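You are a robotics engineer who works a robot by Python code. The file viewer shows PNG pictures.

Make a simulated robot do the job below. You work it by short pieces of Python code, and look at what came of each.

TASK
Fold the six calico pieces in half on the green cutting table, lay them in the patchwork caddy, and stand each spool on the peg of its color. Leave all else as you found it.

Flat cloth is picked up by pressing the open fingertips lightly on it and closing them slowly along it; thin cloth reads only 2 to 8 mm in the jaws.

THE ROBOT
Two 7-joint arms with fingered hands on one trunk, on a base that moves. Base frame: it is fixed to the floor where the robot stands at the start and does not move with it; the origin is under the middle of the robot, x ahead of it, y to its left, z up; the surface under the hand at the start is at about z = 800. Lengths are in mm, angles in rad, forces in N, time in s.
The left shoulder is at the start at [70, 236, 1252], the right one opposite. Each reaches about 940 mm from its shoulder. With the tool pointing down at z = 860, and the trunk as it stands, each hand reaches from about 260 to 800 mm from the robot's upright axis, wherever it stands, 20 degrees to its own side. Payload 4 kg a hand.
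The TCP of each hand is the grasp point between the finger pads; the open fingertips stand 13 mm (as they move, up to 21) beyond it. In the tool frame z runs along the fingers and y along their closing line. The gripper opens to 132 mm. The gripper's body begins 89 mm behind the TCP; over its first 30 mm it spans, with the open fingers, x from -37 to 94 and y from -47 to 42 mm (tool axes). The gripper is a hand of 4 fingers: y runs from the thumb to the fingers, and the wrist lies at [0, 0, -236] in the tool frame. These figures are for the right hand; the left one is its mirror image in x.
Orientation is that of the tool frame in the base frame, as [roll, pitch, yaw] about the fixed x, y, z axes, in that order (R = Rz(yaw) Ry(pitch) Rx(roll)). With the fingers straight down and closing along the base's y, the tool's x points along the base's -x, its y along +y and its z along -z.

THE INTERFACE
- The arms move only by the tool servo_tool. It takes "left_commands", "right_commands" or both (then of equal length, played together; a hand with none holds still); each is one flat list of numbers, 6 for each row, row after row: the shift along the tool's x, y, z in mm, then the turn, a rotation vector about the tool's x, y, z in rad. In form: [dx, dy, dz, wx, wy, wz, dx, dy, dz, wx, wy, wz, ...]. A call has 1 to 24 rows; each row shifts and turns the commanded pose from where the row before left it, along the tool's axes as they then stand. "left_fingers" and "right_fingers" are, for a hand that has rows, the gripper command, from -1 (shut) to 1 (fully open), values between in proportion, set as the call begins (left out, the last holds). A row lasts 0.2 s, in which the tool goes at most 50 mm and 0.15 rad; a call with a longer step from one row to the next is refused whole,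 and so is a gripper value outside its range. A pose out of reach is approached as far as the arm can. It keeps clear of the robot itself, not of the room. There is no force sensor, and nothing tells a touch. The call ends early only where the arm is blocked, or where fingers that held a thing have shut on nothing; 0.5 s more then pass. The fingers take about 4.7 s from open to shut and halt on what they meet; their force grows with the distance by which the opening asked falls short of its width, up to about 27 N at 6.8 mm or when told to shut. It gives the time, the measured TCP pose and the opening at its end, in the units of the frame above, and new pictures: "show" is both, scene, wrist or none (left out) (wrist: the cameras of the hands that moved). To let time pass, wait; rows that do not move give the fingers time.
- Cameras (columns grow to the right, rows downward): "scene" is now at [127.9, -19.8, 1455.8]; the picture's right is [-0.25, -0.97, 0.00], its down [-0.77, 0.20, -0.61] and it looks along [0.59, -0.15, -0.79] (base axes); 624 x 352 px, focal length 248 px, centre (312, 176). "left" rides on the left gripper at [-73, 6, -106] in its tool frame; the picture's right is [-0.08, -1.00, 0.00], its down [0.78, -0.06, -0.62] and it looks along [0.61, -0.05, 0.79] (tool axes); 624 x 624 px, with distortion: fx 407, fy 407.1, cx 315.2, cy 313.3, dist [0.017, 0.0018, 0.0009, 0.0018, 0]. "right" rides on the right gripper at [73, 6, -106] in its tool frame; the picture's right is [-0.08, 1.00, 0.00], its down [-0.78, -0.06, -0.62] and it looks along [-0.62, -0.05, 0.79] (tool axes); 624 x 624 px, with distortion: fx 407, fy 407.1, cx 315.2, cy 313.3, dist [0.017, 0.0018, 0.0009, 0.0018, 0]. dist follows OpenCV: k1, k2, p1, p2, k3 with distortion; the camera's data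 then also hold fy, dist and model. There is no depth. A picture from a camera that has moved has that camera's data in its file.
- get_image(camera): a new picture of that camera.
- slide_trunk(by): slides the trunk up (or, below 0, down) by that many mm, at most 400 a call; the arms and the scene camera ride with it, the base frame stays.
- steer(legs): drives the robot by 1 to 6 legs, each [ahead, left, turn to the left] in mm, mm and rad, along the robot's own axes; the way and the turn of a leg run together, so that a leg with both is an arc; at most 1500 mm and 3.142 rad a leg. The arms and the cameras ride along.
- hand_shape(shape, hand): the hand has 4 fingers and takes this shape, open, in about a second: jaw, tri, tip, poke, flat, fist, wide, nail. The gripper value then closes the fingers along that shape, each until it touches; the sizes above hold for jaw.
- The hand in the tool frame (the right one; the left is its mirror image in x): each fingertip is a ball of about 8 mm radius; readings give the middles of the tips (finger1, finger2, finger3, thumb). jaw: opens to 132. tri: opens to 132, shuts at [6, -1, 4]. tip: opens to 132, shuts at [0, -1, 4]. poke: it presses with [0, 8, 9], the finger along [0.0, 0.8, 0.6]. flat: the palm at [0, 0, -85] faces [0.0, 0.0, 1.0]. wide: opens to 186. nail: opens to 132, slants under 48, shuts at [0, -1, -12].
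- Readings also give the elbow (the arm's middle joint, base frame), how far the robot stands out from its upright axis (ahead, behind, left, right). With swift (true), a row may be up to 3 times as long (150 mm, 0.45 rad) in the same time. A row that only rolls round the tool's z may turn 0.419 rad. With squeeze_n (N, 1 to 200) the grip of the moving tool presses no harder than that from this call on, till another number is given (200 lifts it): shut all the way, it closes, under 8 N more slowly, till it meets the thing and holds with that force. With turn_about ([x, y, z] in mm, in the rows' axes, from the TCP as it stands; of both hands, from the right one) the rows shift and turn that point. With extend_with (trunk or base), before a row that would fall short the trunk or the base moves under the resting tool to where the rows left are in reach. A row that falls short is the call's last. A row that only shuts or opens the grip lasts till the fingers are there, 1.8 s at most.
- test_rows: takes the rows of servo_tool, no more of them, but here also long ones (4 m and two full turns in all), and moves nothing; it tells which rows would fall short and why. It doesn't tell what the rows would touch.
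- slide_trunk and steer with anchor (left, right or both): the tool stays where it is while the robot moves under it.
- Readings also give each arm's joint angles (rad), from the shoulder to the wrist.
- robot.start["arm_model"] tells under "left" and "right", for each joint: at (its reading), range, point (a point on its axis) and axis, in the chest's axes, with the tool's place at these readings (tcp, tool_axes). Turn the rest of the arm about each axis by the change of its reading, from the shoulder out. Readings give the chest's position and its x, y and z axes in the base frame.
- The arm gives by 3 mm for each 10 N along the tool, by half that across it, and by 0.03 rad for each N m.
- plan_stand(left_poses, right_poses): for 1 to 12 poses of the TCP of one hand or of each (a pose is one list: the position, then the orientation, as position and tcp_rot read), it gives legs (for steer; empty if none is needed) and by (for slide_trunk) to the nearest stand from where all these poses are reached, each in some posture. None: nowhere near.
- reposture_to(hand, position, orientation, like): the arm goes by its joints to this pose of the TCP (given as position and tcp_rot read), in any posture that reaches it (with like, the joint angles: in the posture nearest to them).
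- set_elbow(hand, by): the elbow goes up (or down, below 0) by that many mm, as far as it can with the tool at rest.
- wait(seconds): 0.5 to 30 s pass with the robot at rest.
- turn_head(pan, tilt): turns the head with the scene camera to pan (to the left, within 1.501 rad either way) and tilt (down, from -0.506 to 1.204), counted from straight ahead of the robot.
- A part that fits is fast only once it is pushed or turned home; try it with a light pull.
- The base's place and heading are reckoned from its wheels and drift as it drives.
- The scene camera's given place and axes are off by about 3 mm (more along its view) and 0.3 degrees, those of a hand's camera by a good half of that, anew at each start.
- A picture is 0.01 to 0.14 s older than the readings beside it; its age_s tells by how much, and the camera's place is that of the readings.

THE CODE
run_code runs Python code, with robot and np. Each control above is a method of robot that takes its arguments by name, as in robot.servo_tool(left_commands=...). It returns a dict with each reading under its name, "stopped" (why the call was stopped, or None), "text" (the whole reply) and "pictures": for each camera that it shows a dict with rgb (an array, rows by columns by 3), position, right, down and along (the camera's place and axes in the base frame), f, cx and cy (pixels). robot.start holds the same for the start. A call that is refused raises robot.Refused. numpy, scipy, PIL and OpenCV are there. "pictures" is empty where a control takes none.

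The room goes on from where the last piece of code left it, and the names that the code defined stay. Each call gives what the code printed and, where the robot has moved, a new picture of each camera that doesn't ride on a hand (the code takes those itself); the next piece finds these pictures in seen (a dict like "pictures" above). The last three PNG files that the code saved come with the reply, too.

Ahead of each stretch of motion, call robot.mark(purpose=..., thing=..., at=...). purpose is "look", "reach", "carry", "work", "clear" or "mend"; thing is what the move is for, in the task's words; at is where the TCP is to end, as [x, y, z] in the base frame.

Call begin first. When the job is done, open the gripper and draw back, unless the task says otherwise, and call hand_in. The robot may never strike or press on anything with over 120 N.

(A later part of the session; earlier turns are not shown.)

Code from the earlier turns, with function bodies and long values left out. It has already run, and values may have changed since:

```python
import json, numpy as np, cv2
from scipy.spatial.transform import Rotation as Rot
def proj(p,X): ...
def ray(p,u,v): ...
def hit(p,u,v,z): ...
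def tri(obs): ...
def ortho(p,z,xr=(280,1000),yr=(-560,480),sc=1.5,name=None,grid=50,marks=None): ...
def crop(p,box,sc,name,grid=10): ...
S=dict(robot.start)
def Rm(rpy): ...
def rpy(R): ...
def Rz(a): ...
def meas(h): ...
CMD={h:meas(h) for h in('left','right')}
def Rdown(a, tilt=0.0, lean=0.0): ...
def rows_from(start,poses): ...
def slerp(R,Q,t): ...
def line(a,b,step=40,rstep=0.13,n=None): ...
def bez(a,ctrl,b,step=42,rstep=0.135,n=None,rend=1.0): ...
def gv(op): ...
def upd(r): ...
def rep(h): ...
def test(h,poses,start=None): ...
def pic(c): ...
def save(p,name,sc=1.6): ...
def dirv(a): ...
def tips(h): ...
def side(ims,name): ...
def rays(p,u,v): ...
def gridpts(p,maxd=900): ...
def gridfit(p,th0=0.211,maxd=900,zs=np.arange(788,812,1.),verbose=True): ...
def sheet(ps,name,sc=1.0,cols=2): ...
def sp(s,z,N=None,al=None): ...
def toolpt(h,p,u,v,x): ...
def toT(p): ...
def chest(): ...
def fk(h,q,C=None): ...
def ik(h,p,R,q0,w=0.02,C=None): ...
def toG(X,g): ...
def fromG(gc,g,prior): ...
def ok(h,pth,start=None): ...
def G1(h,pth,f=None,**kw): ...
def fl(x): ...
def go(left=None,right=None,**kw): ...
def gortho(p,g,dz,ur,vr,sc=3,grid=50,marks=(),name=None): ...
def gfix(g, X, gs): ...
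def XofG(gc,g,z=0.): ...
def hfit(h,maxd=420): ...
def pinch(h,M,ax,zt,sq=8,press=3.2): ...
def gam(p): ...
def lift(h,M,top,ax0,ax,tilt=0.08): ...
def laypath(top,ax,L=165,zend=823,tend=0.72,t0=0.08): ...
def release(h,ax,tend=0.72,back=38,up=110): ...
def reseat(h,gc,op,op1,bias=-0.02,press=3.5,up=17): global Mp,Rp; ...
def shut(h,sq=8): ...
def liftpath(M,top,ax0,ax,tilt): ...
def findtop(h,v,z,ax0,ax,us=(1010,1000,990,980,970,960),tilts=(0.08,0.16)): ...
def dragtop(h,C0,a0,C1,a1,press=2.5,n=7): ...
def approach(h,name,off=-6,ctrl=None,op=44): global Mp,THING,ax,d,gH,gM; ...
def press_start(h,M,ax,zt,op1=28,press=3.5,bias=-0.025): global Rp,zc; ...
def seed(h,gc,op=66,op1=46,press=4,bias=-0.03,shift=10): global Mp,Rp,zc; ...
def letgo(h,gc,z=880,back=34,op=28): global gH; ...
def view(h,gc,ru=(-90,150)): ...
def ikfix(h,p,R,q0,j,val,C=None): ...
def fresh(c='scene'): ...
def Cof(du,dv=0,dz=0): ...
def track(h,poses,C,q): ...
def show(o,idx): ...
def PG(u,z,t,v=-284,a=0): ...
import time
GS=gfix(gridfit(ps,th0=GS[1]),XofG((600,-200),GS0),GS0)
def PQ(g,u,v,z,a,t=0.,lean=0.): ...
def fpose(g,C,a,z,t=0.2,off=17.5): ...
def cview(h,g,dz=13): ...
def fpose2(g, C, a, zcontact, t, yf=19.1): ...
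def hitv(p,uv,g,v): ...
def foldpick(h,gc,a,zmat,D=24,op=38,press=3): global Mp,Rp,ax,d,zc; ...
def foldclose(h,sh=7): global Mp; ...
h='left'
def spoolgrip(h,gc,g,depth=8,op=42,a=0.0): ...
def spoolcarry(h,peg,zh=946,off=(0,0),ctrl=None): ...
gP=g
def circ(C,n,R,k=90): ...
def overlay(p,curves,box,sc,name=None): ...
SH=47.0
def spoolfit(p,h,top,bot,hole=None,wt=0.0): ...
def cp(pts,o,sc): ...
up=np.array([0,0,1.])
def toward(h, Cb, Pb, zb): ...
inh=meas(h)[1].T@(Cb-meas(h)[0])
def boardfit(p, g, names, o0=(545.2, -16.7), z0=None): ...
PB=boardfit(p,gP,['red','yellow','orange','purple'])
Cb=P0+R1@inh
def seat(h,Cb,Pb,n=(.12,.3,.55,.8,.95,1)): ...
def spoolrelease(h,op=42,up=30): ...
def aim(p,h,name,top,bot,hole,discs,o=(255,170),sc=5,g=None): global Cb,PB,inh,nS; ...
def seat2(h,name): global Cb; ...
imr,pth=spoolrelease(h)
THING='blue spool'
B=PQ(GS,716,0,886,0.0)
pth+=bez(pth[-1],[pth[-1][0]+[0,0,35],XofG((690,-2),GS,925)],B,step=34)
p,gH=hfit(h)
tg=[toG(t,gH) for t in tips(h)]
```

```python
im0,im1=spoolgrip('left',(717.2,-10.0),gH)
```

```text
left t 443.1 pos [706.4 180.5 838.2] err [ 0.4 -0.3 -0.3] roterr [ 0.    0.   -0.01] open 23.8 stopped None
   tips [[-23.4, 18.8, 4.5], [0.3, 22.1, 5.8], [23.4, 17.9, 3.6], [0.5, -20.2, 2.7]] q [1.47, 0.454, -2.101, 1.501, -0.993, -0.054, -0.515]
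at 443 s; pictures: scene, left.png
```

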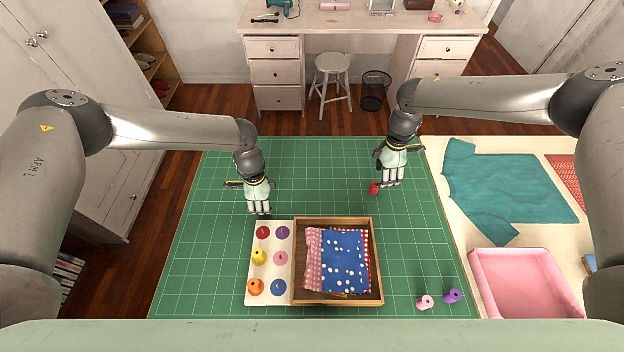

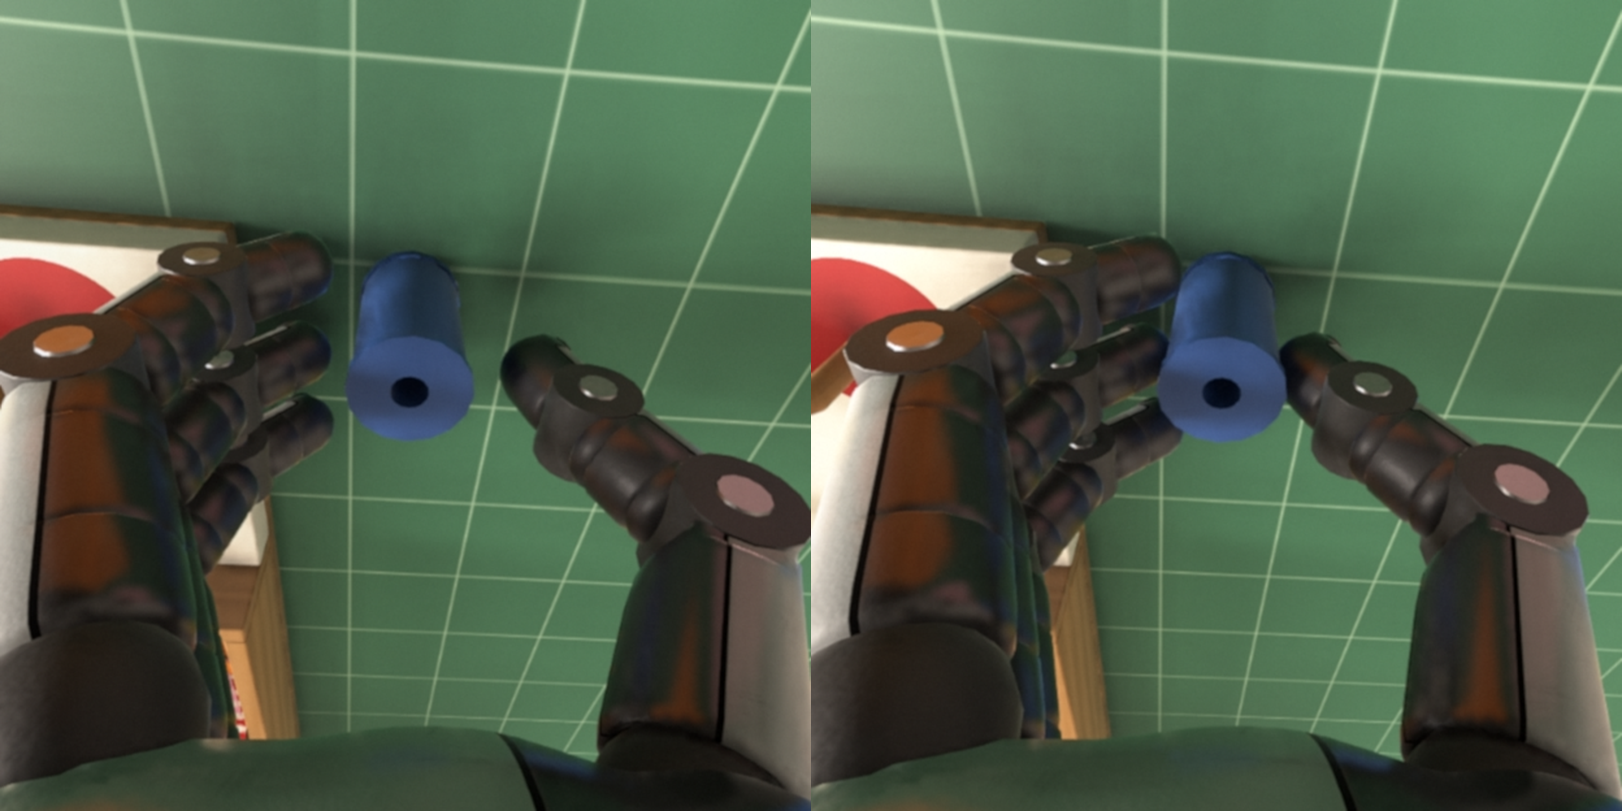

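```python
h='left'
c0,R0=CMD[h]; X,Rg=PQ(GS,463,-76,905,0)
pth=[(c0+[0,0,8],R0),(c0+[0,0,28],R0)]
pth+=bez(pth[-1],[c0+[0,0,105],XofG((600,-74),GS,940),X+[0,0,30]],(X,Rg),step=34)
print([(toG(a,GS).round().tolist(),round(a[2])) for a,_ in pth]); print(ok(h,pth))
```

```text
[([716.0, -2.0], 847), ([716.0, -2.0], 867), ([706.0, -8.0], 898), ([681.0, -20.0], 917), ([651.0, -33.0], 926), ([620.0, -44.0], 931), ([588.0, -54.0], 933), ([555.0, -62.0], 932), ([522.0, -69.0], 929), ([489.0, -74.0], 923), ([463.0, -76.0], 905)]
True
at 443 s; pictures: scene
```

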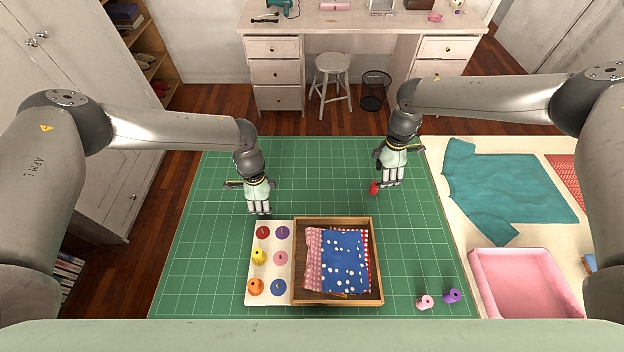

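```python
robot.mark(purpose='carry',thing=THING,at=fl(np.r_[X[:2],863]))
G1(h,pth); time.sleep(0.3); p=pic(h); save(p,'left.png',1.6); crop(p,(255,170,385,350),5,'c.png')
```

```text
left t 445.8 pos [476.   52.6 903.9] err [-0.1  0.3 -1.1] roterr [0. 0. 0.] open 23.5 stopped None
   tips [[-22.8, 20.1, 5.7], [0.3, 22.1, 5.8], [22.8, 18.2, 5.6], [-0.3, -21.5, 4.1]] q [1.475, 0.347, -2.077, 2.33, -1.225, -0.435, 0.358]
at 446 s; pictures: scene, left.png, c.png
```

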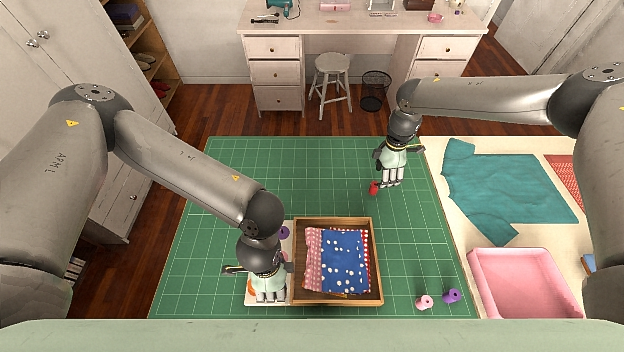

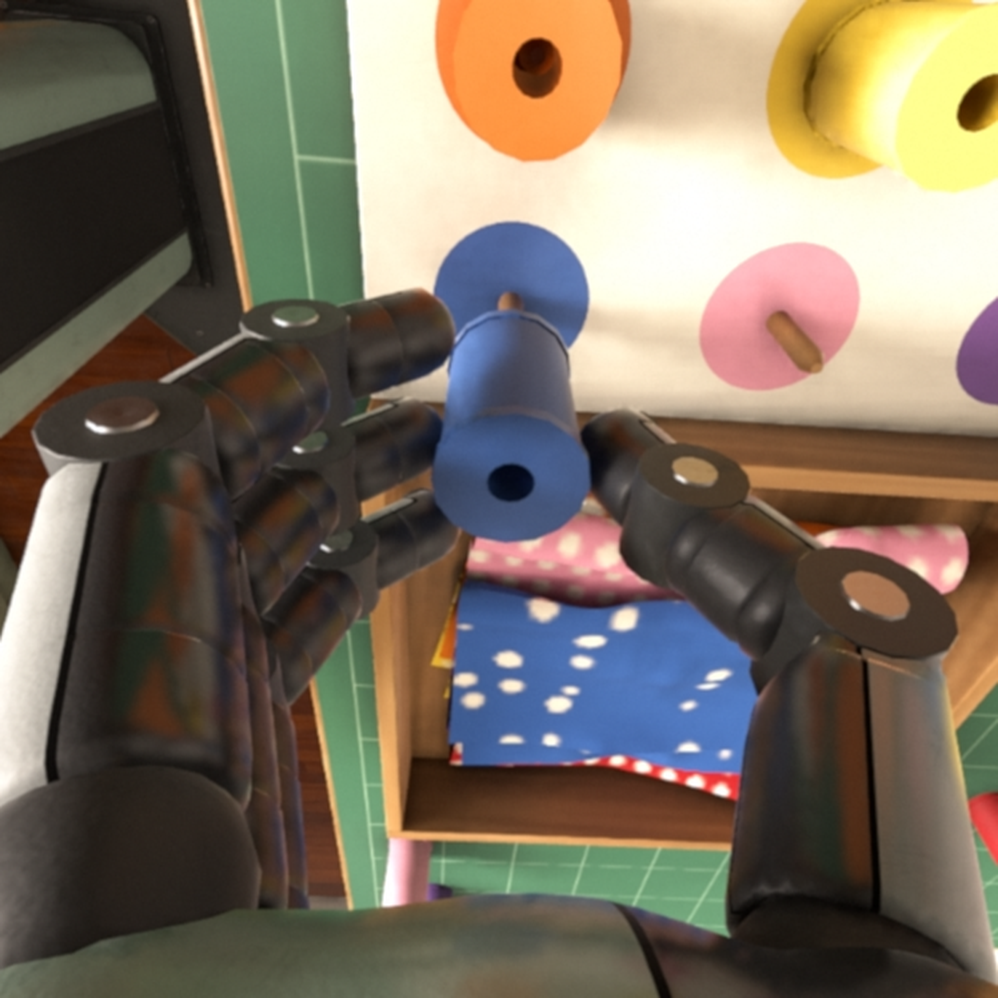

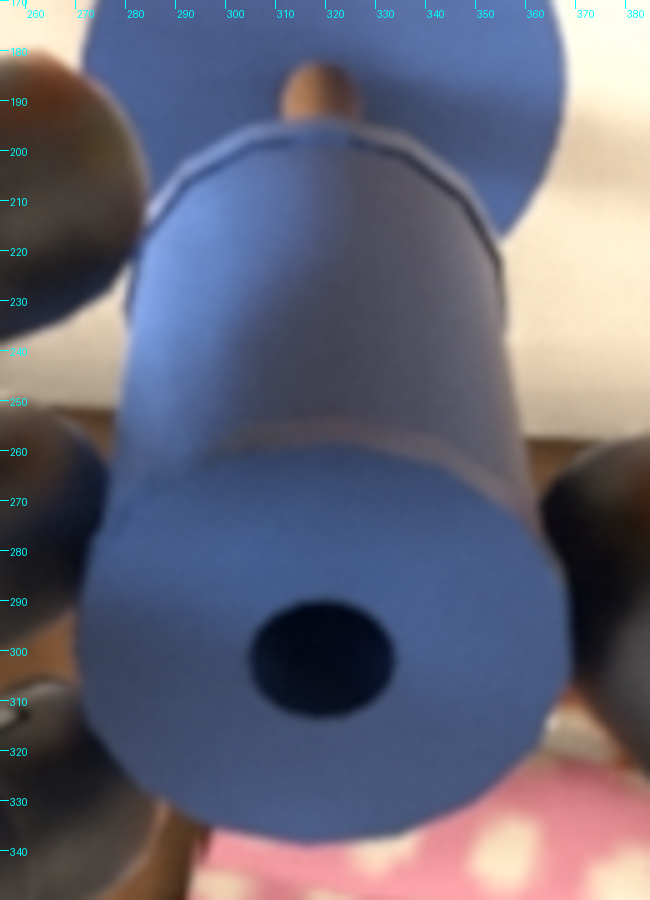

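```python
aim(p,h,'blue',[(76,640),(92,548),(255,450),(350,444),(440,467),(520,520),(566,595),(570,680),(540,748),(475,803),(400,836),(305,845),(215,829),(140,790),(86,720)],[(148,220),(185,172),(255,130),(330,119),(405,136),(465,180),(500,240),(125,300)],(323,658),['blue','pink','yellow','orange'])
print(inh)
```

```text
res 0.45 top in tool [-1.2 -1.4 -7.7] bottom in tool [-0.8 -1.7 39.3] tilt u,v [-0.005, 0.006]
discs {'blue': 43, 'pink': 66, 'yellow': 22, 'orange': 32} fit [544.563, -14.42, 822.24, 0.003, 22.964] med 0.08
bottom [463.92 -76.91] 864.5748062930992 peg [464.82 -77.03] 822.2398385056491
[-0.77 -1.71 39.33]
at 446 s; pictures: c.png
```

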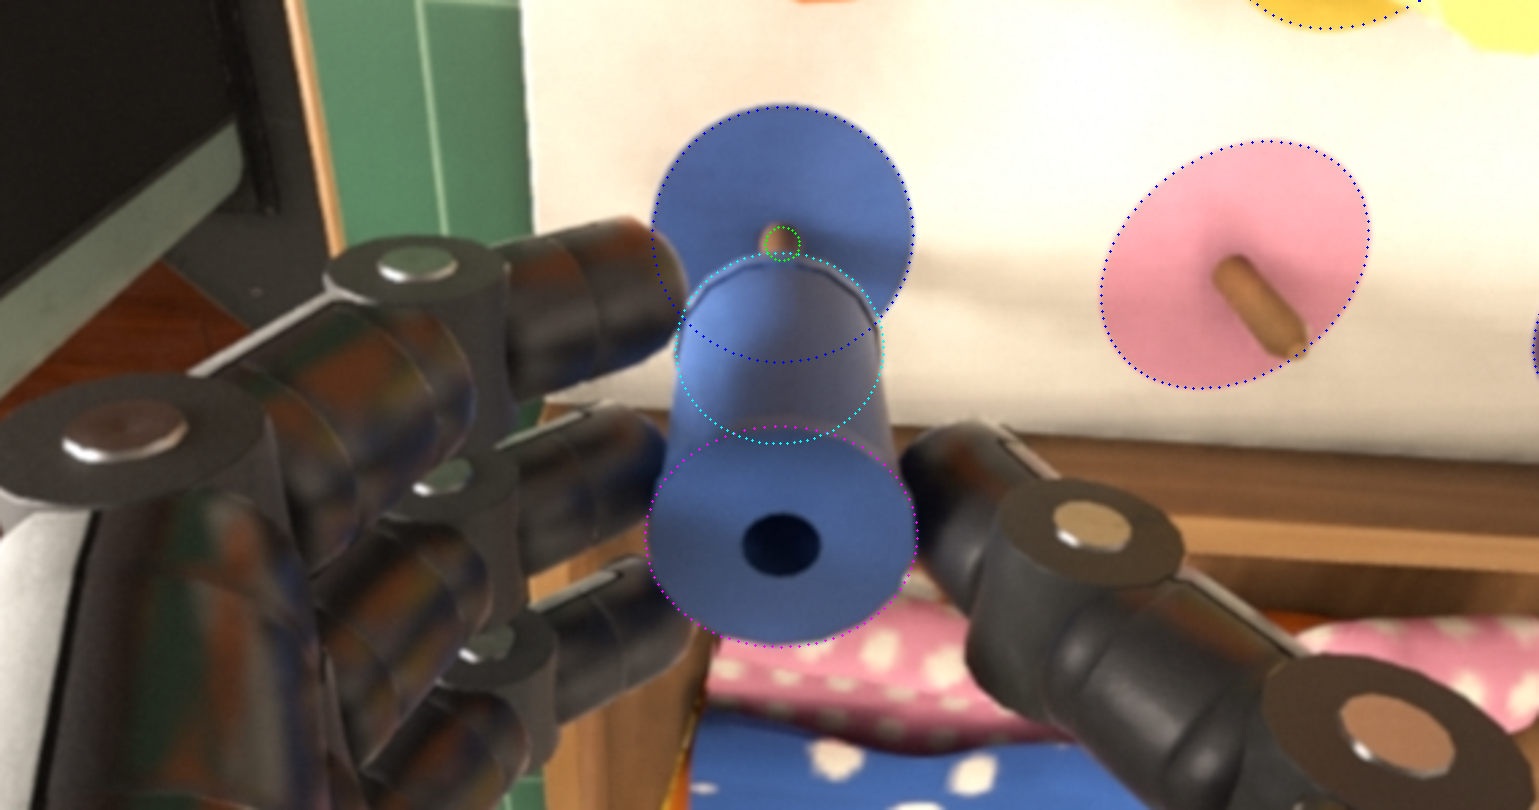

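```python
p=seat2(h,'blue')
```

```text
left over [-0.16 -0.79]
left t 448.3 pos [477.   52.3 862.3] err [0.1 0.7 0.1] roterr [0. 0. 0.] open 25.2 stopped None
   tips [[-23.2, 20.9, 5.5], [0.3, 20.8, 5.1], [22.8, 18.2, 5.6], [-0.5, -21.9, 2.8]] q [1.382, 0.349, -2.126, 2.224, -1.164, -0.51, 0.248]
at 448 s; pictures: scene, c.png
```

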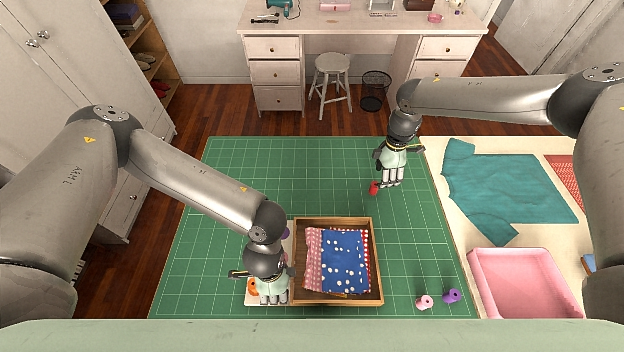

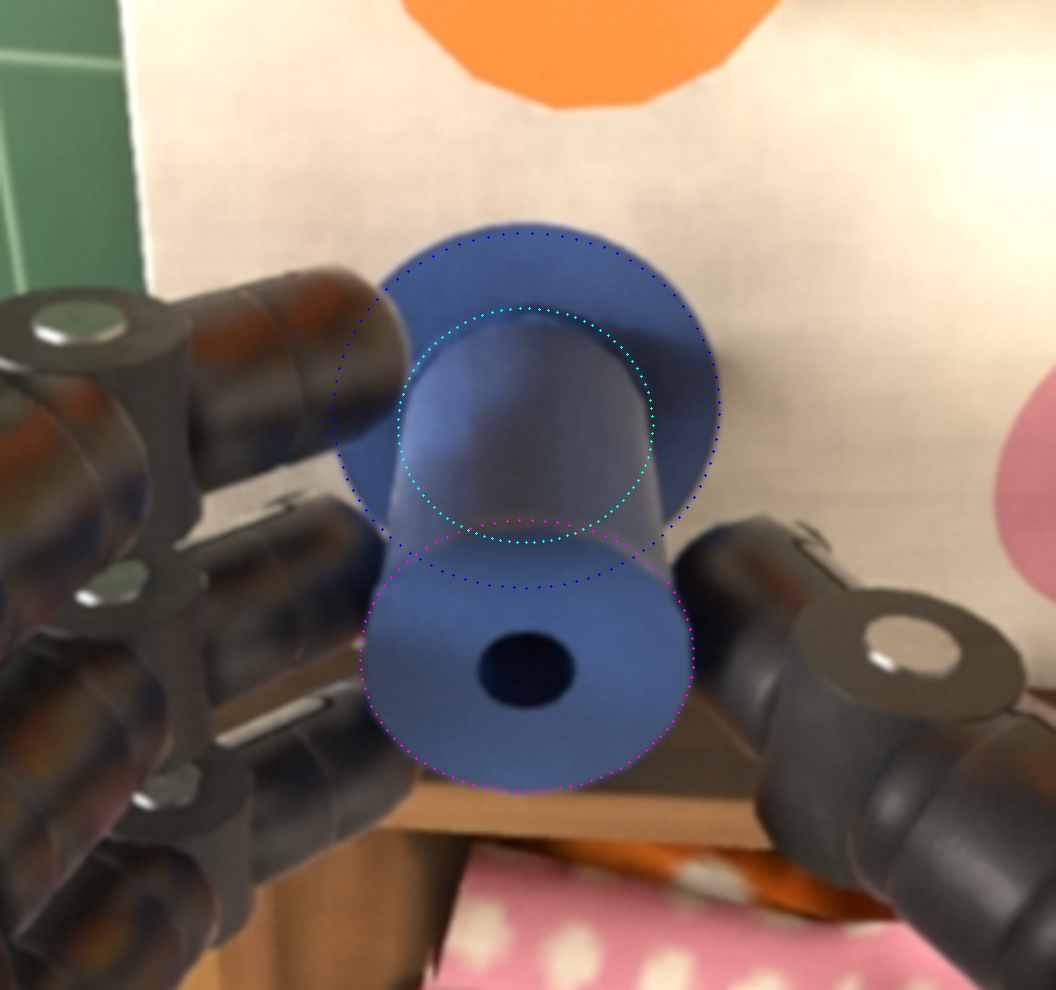

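```python
pr,gH=hfit('right'); print(gH, toG(meas('right')[0],gH), meas('right')[0])
save(pr,'right.png',1.5)
gortho(pr,gH,SH,(750,830),(-433,-353),7,grid=10,name='o1.png')
c0,R0=CMD['left']
pl=[(c0+[0,0,10],R0),(c0+[0,0,30],R0)]
Xe,Re=PQ(GS,600,230,970,0)
pl+=bez(pl[-1],[c0+[0,0,110],XofG((520,90),GS,975)],(Xe,Re),step=42)
print([(toG(a,GS).round().tolist(),round(a[2])) for a,_ in pl]); print(ok('left',pl))
```

```text
n 11725 z,th,u0,v0 [797.47   0.22  10.37  25.43] med res 0.43
[797.47   0.22  10.37  25.43] [ 791.82 -399.74] [ 864.1 -192.2  904.3]
[([464.0, -77.0], 872), ([464.0, -77.0], 892), ([469.0, -62.0], 929), ([481.0, -28.0], 949), ([495.0, 8.0], 960), ([511.0, 46.0], 966), ([527.0, 83.0], 970), ([544.0, 121.0], 971), ([562.0, 158.0], 972), ([580.0, 194.0], 971), ([600.0, 230.0], 970)]
True
at 448 s; pictures: scene, right.png, o1.png
```

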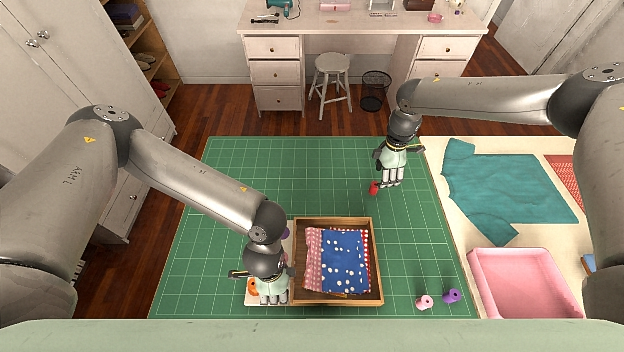

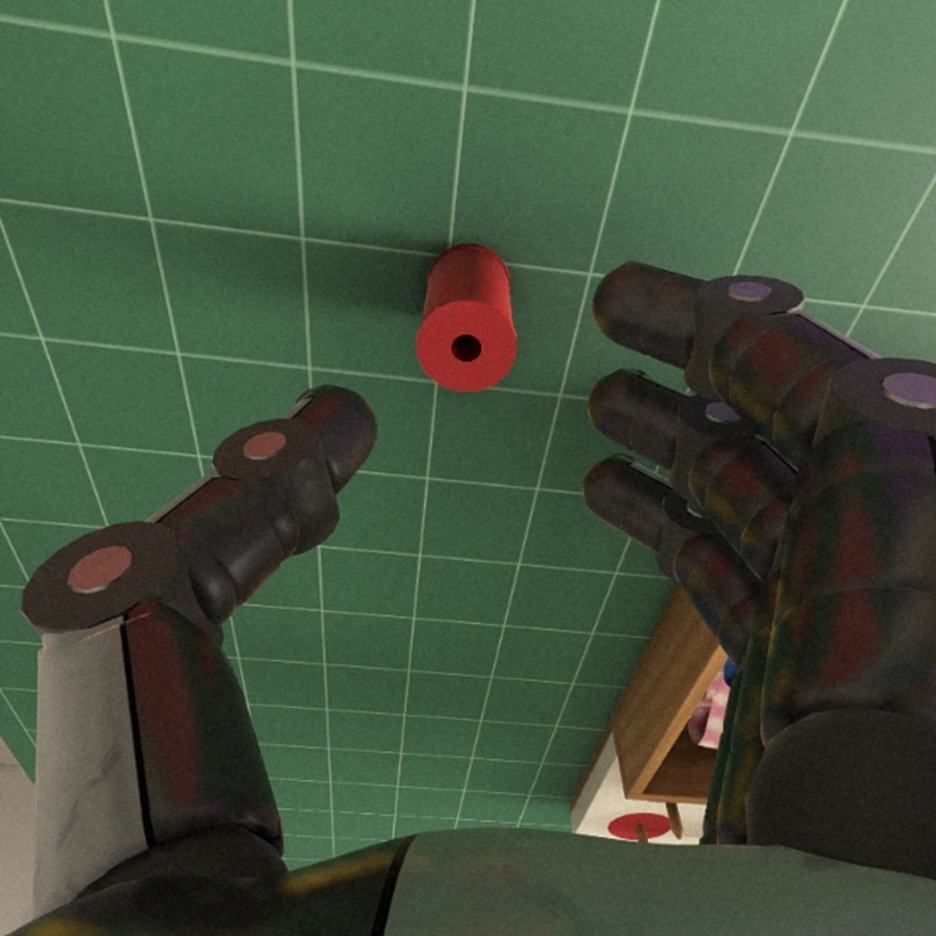

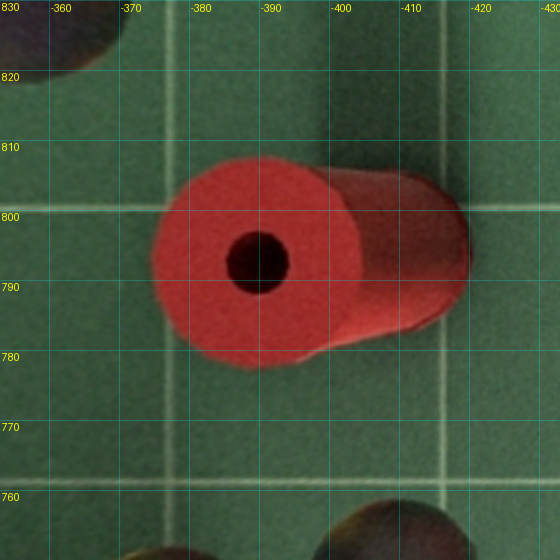

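```python
imr,_=spoolrelease('left')
robot.mark(purpose='clear',thing='blue spool',at=fl(Xe))
G1('left',pl)
h='right'; THING='red spool'
im0,im1=spoolgrip(h,(792.2,-389.8),gH,a=0.2)
save(imr,'left.png',1.2)
```

```text
left t 453.0 pos [541.4 382.2 968.5] err [ 0.5  0.9 -1.5] roterr [-0. -0.  0.] open 41.2 stopped None
   tips [[-23.5, 27.9, 4.7], [0.3, 28.7, 6.3], [22.8, 29.0, 4.8], [-0.5, -30.3, 4.7]] q [1.791, 1.286, -2.105, 2.023, -1.25, -0.086, -0.867]
right t 456.3 pos [ 862.6 -183.5  839.2] err [0.2 0.4 0.7] roterr [-0.01  0.   -0.  ] open 26.2 stopped None
   tips [[23.3, 17.9, 5.0], [0.1, 21.5, 4.6], [-23.8, 19.8, 4.5], [0.3, -23.2, 3.4]] q [1.464, 0.412, -2.149, 1.187, -0.958, 0.122, -0.915]
at 456 s; pictures: scene, right.png, left.png
```

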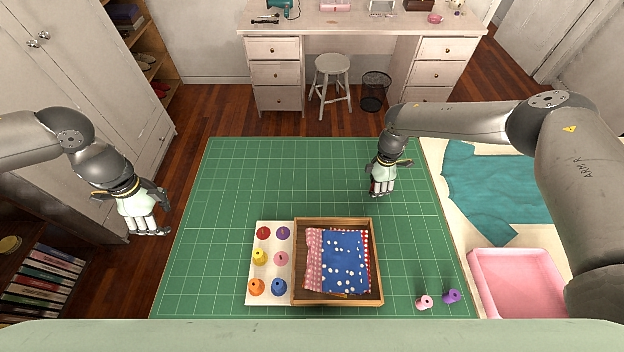

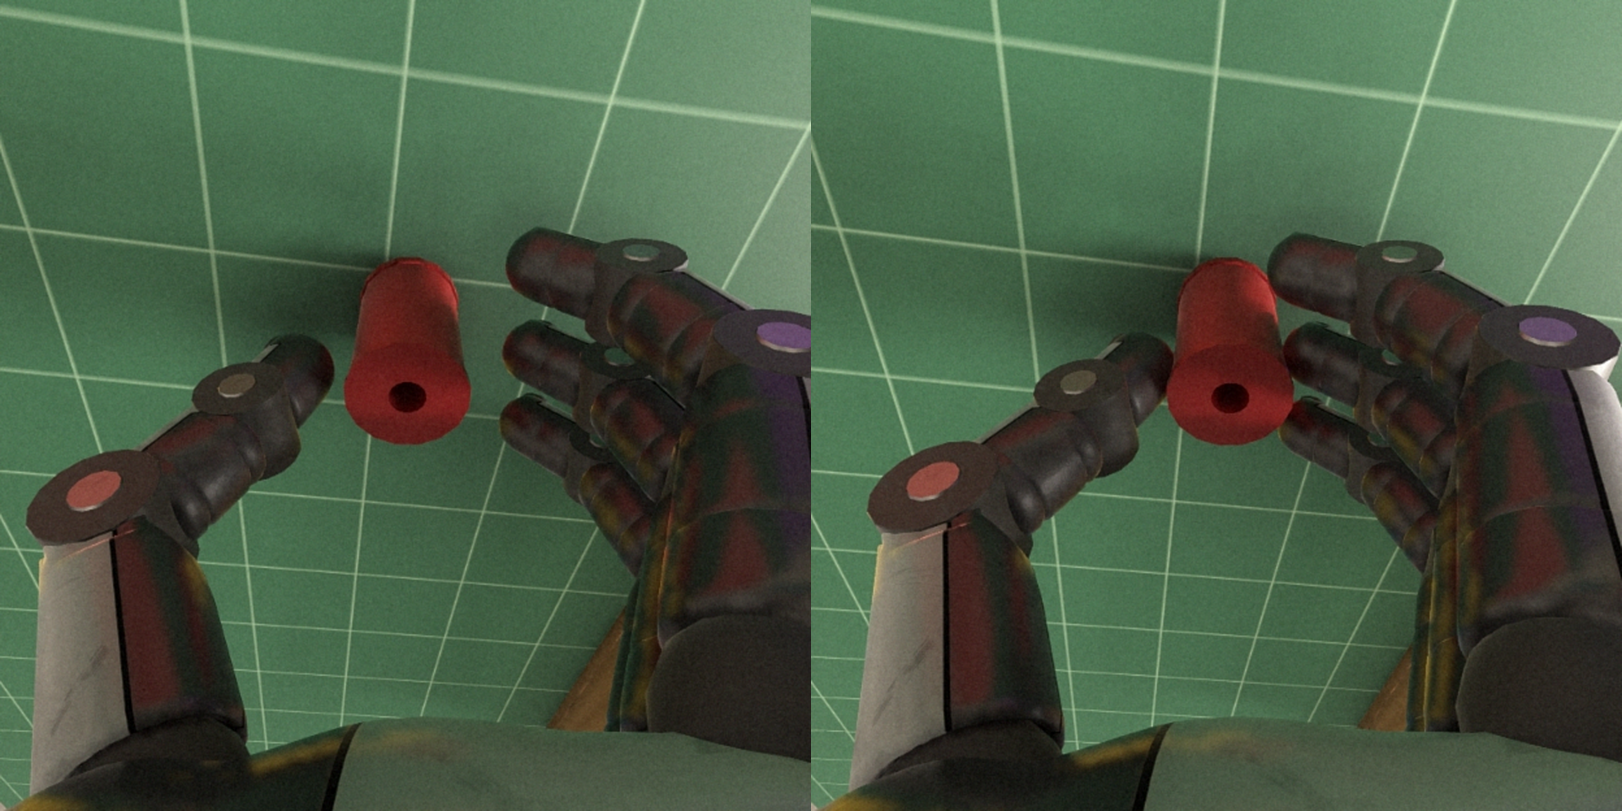

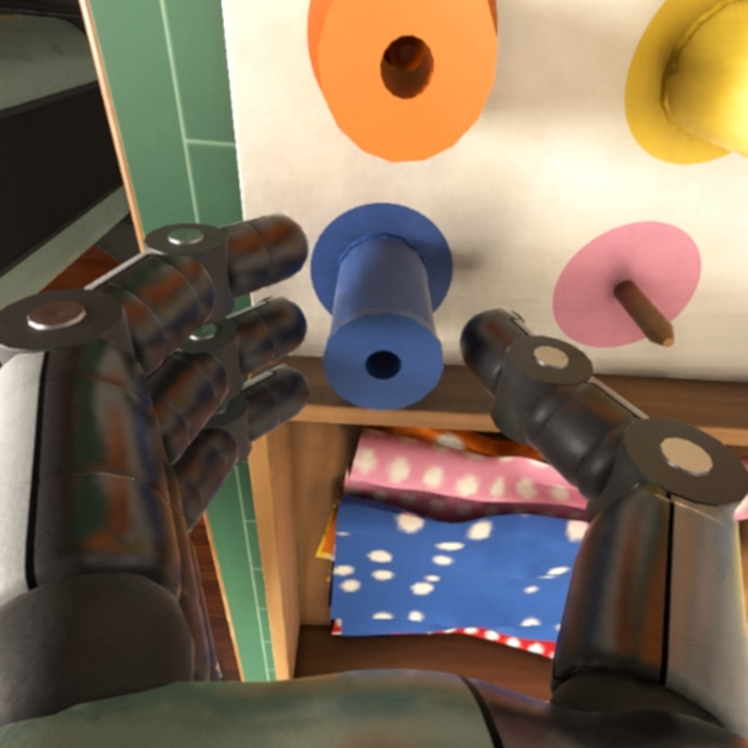

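```python
c0,R0=CMD[h]; X,Rg=PQ(gH,624,-14,905,0.2)
pth=[(c0+[0,0,8],R0),(c0+[0,0,28],R0)]
pth+=bez(pth[-1],[c0+[0,0,95],XofG((690,-130),gH,935),X+[0,0,30]],(X,Rg),step=38)
print([(toG(a,gH).round().tolist(),round(a[2])) for a,_ in pth]); print(ok(h,pth))
print([ (j['range']) for j in robot.start['arm_model']['right']['joints']] if 'joints' in robot.start['arm_model']['right'] else robot.start['arm_model']['right'])
print(S.keys())
```

```text
[([792.0, -391.0], 846), ([792.0, -391.0], 866), ([784.0, -371.0], 894), ([771.0, -339.0], 907), ([758.0, -306.0], 915), ([744.0, -273.0], 920), ([729.0, -239.0], 924), ([715.0, -206.0], 927), ([700.0, -173.0], 929), ([685.0, -139.0], 929), ([670.0, -106.0], 929), ([654.0, -73.0], 927), ([638.0, -40.0], 922), ([624.0, -14.0], 905)]
True
{'at': [-0.60807, 2.39546, 0.42359, 1.90293, -1.00845, 0.4934, 0.91228], 'range': [[-1.15192, 2.96706], [-0.40143, 2.56563], [-2.56563, 2.56563], [0.03491, 2.51327], [-1.46608, 1.46608], [-2.00713, 2.00713], [-3.00197, 3.00197]], 'point': [[65.5, -161.2, 0.7], [65.5, -234.4, 0.7], [109.0, -305.1, 63.7], [239.0, -460.6, 201.7], [463.2, -335.8, 85.0], [492.5, -359.1, 16.0], [492.7, -359.3, -39.0]], 'axis': [[0.0, -1.0, 0.0009], [-0.8228, 0.0005, 0.5683], [0.4173, -0.6783, 0.6048], [0.0135, 0.67, 0.7422], [0.6908, -0.5429, 0.4775], [0.6188, 0.7856, -0.002], [0.0023, -0.0044, -1.0]], 'slides': [False, False, False, False, False, False, False], 'tcp': [493.1, -360.1, -220.3], 'tool_axes': [[-1.0, 0.0086, -0.0024], [0.0086, 1.0, -0.0044], [0.0023, -0.0044, -1.0]]}
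dict_keys(['stopped', 'text', 'time', 'left_position', 'left_tcp_rot', 'left_opening', 'left_shape', 'left_fingertips', 'left_joint angles', 'left_elbow', 'right_position', 'right_tcp_rot', 'right_opening', 'right_shape', 'right_fingertips', 'right_joint angles', 'right_elbow', 'trunk travel left (down, up)', 'robot x, y, heading', 'stands out', 'chest position', 'chest axes', 'head pan, tilt', 'pictures', 'arm_model', "left joints allow a turn about the tool's z of", 'left hand out of reach, approached as far as the arm can', "right joints allow a turn about the tool's z of", 'stopped in row 1 (right hand)', 'stopped in row 2 (left hand)', 'stopped in row 1 (left hand)', 'stopped in row 5 (right hand)', 'stopped in row 2 (right hand)', 'right hand out of reach, approached as far as the arm can', 'taken'])
at 456 s; pictures: scene
```

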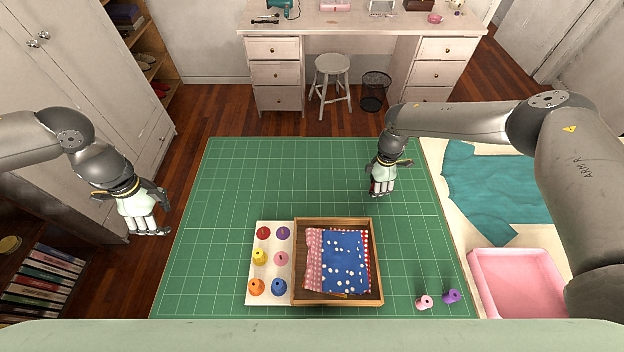

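```python
assert ok(h,pth+[(X-[0,0,20],Rg),(X-[0,0,44],Rg)])
robot.mark(purpose='carry',thing=THING,at=fl(np.r_[X[:2],863]))
G1(h,pth); time.sleep(0.3); p=pic(h); save(p,'right.png',1.6); crop(p,(250,170,380,350),5,'c.png')
```

```text
right t 459.8 pos [616.5 148.8 903.9] err [-0.4  0.6 -1.1] roterr [-0.01 -0.   -0.  ] open 25.2 stopped None
   tips [[23.3, 17.6, 5.6], [-0.2, 21.1, 6.0], [-23.2, 18.5, 3.9], [0.1, -22.2, 3.2]] q [1.464, -0.3, -1.929, 1.232, -1.236, 0.003, -0.206]
at 460 s; pictures: scene, right.png, c.png
```

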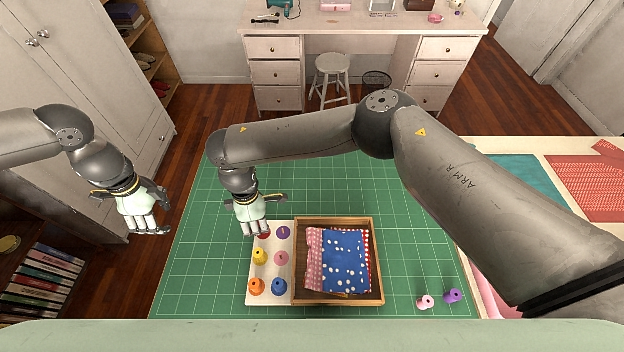

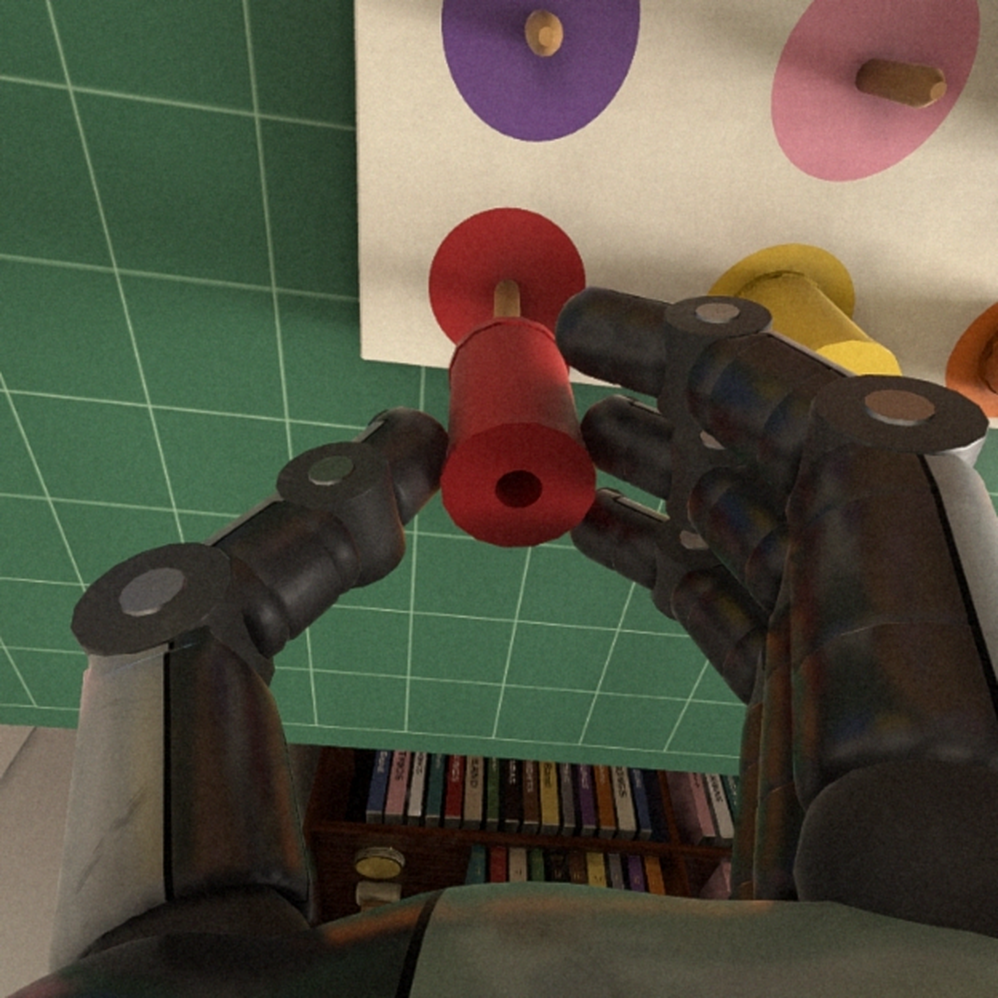

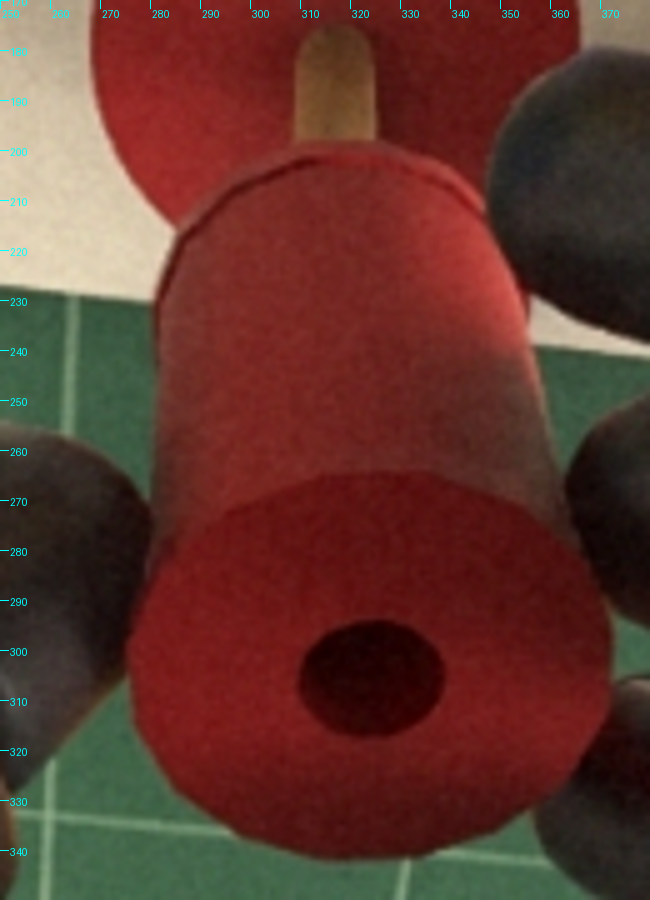

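```python
gQ=gfix(gridfit(p,th0=GS[1],maxd=420,zs=np.arange(792,803,1.)),meas(h)[0],GS); print(gQ)
aim(p,h,'red',[(127,645),(165,565),(235,507),(325,474),(425,470),(515,500),(580,558),(612,630),(608,715),(565,787),(500,830),(410,858),(320,858),(235,835),(170,790),(135,725)],[(153,310),(160,270),(180,225),(230,178),(295,147),(365,141),(430,162),(480,200),(530,310)],(371,678),['red','purple','pink'],o=(250,170),g=gQ)
print(inh)
```

```text
n 7723 z,th,u0,v0 [797.5    0.22   9.58  21.84] med res 0.45
[797.5    0.22   9.58  21.84]
res 0.34 top in tool [-0.7  2.6 -7.1] bottom in tool [-0.9  0.9 39.9] tilt u,v [-0.037, -0.001]
discs {'red': 41, 'purple': 38, 'pink': 34} fit [544.674, -16.999, 822.802, -0.002, 23.027] med 0.07
bottom [623.52 -11.42] 864.0140425786971 peg [624.57 -17.19] 822.8016799702106
[-0.87  0.92 39.88]
at 460 s; pictures: c.png
```

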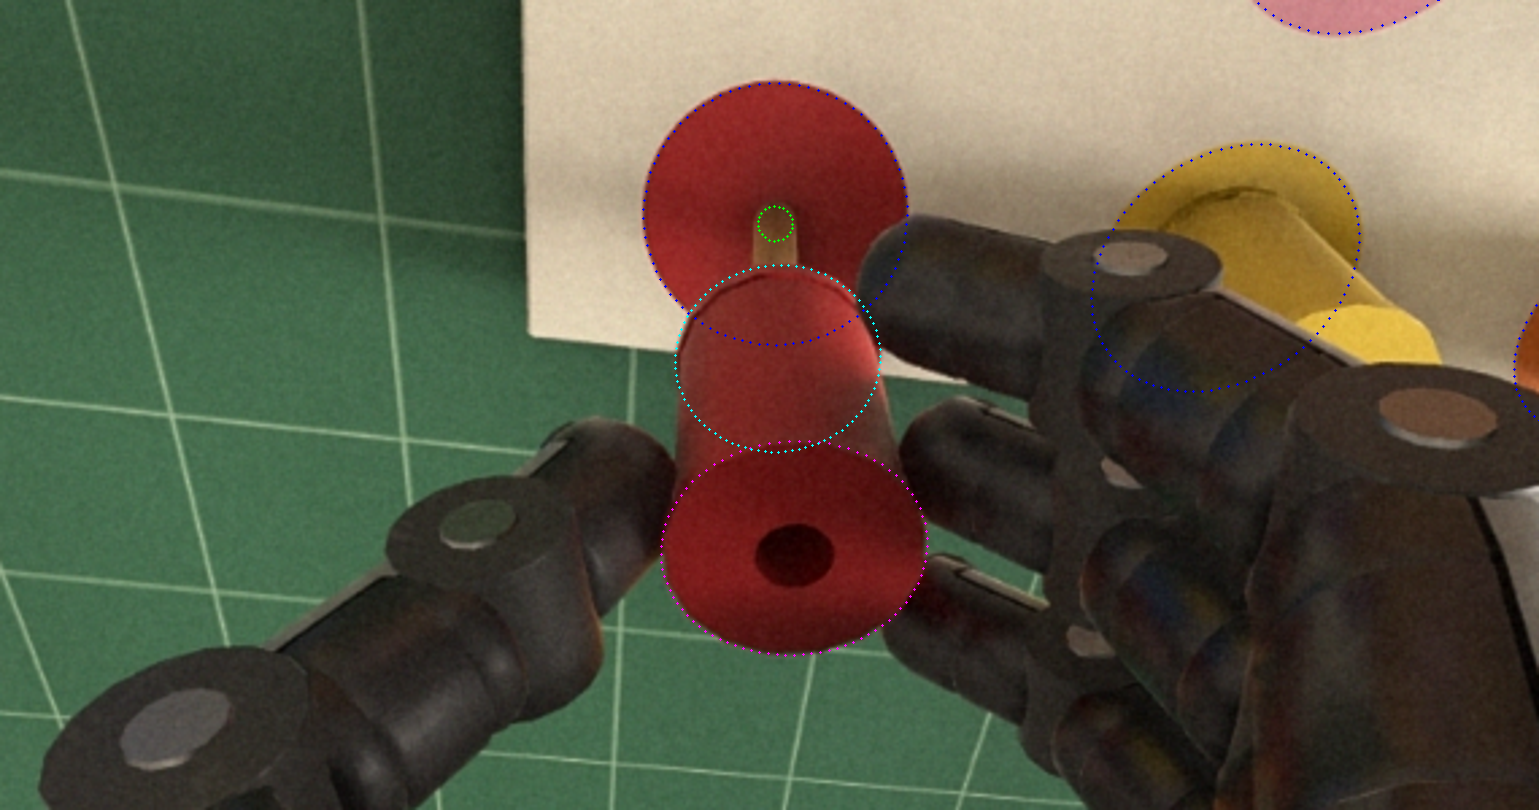

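```python
def seat3(h,name):
    global Cb,nS
    Pb=PB[name]; c0,R0=CMD[h]; P0,R1=meas(h)
    ax=np.cross(nS,up); Rc=Rot.from_rotvec(ax).as_matrix(); Rn=Rc@R0
    Cb2=P0+Rc@R1@inh
    X=c0+np.r_[(Pb-Cb2)[:2],Pb[2]+33.5-Cb2[2]]
    G1(h,[(c0+(X-c0)*[s,s,t],slerp(R0,Rn,s)) for s,t in[(.7,.45),(1,1)]],quiet=True)
    nt=R1.T@nS
    P0,R1=meas(h); Cb=P0+R1@inh; nS=R1@nt; e=(Pb-Cb)[:2]; print('left over',e,'axis',nS)
    if np.linalg.norm(e)>2.2: raise RuntimeError('check')
    X=toward(h,Cb,Pb,Pb[2]-0.2); c0,R0=CMD[h]
    G1(h,[(c0+(X-c0)*[1,1,t],R0) for t in(.1,.28,.54,.8,.95,1)]); p=pic(h)
    P0,R1=meas(h); C2=P0+R1@inh
    overlay(p,[(circ(C2+SH*nS,nS,15),(255,0,255)),(circ(C2,nS,15),(0,255,255)),(circ(Pb,up,22.7),(0,0,255))],(160,100,480,400),3.3,'c.png'); return p
p=seat3(h,'red')
```

```text
left over [-0.49 -0.65] axis [ 0.   -0.01  1.  ]
right t 462.0 pos [620.3 143.9 863.1] err [ 0.2  1.4 -0.9] roterr [-0. -0. -0.] open 25.2 stopped None
   tips [[23.3, 17.6, 5.6], [-0.2, 21.1, 6.0], [-23.2, 18.5, 3.9], [0.1, -22.2, 3.2]] q [1.388, -0.311, -1.986, 1.127, -1.18, 0.023, -0.286]
at 462 s; pictures: scene, c.png
```

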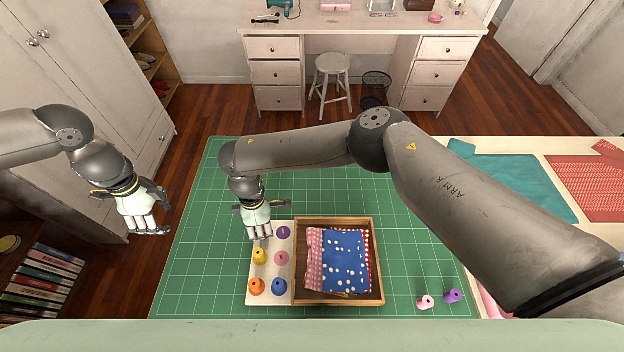

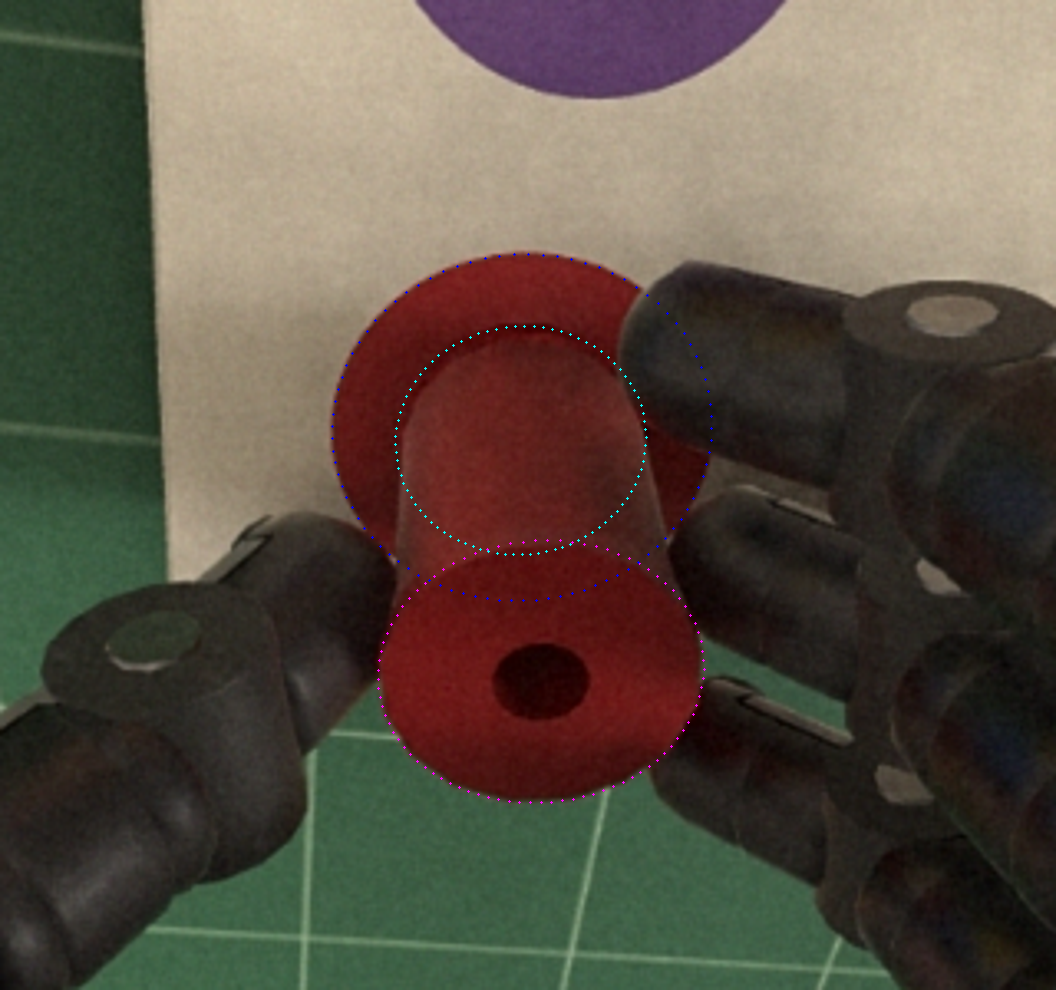

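```python
ps=pic('scene'); crop(ps,(390,225,600,330),6,'c.png')
for nm,q in [('pink top',(427,299.5)),('purple top',(455,293))]:
    X=hit(ps,*q,GS[0]+SH); print(nm,toG(X,GS))
for z in (850,880,910): print(z,[toG(hit(ps,*q,z),GS).round() for q in [(468,250),(487,316)]])
```

```text
pink top [ 430.73 -472.07]
purple top [ 446.65 -550.8 ]
850 [array([ 560., -623.]), array([ 393., -610.])]
880 [array([ 550., -604.]), array([ 389., -591.])]
910 [array([ 540., -585.]), array([ 386., -573.])]
at 462 s; pictures: c.png
```

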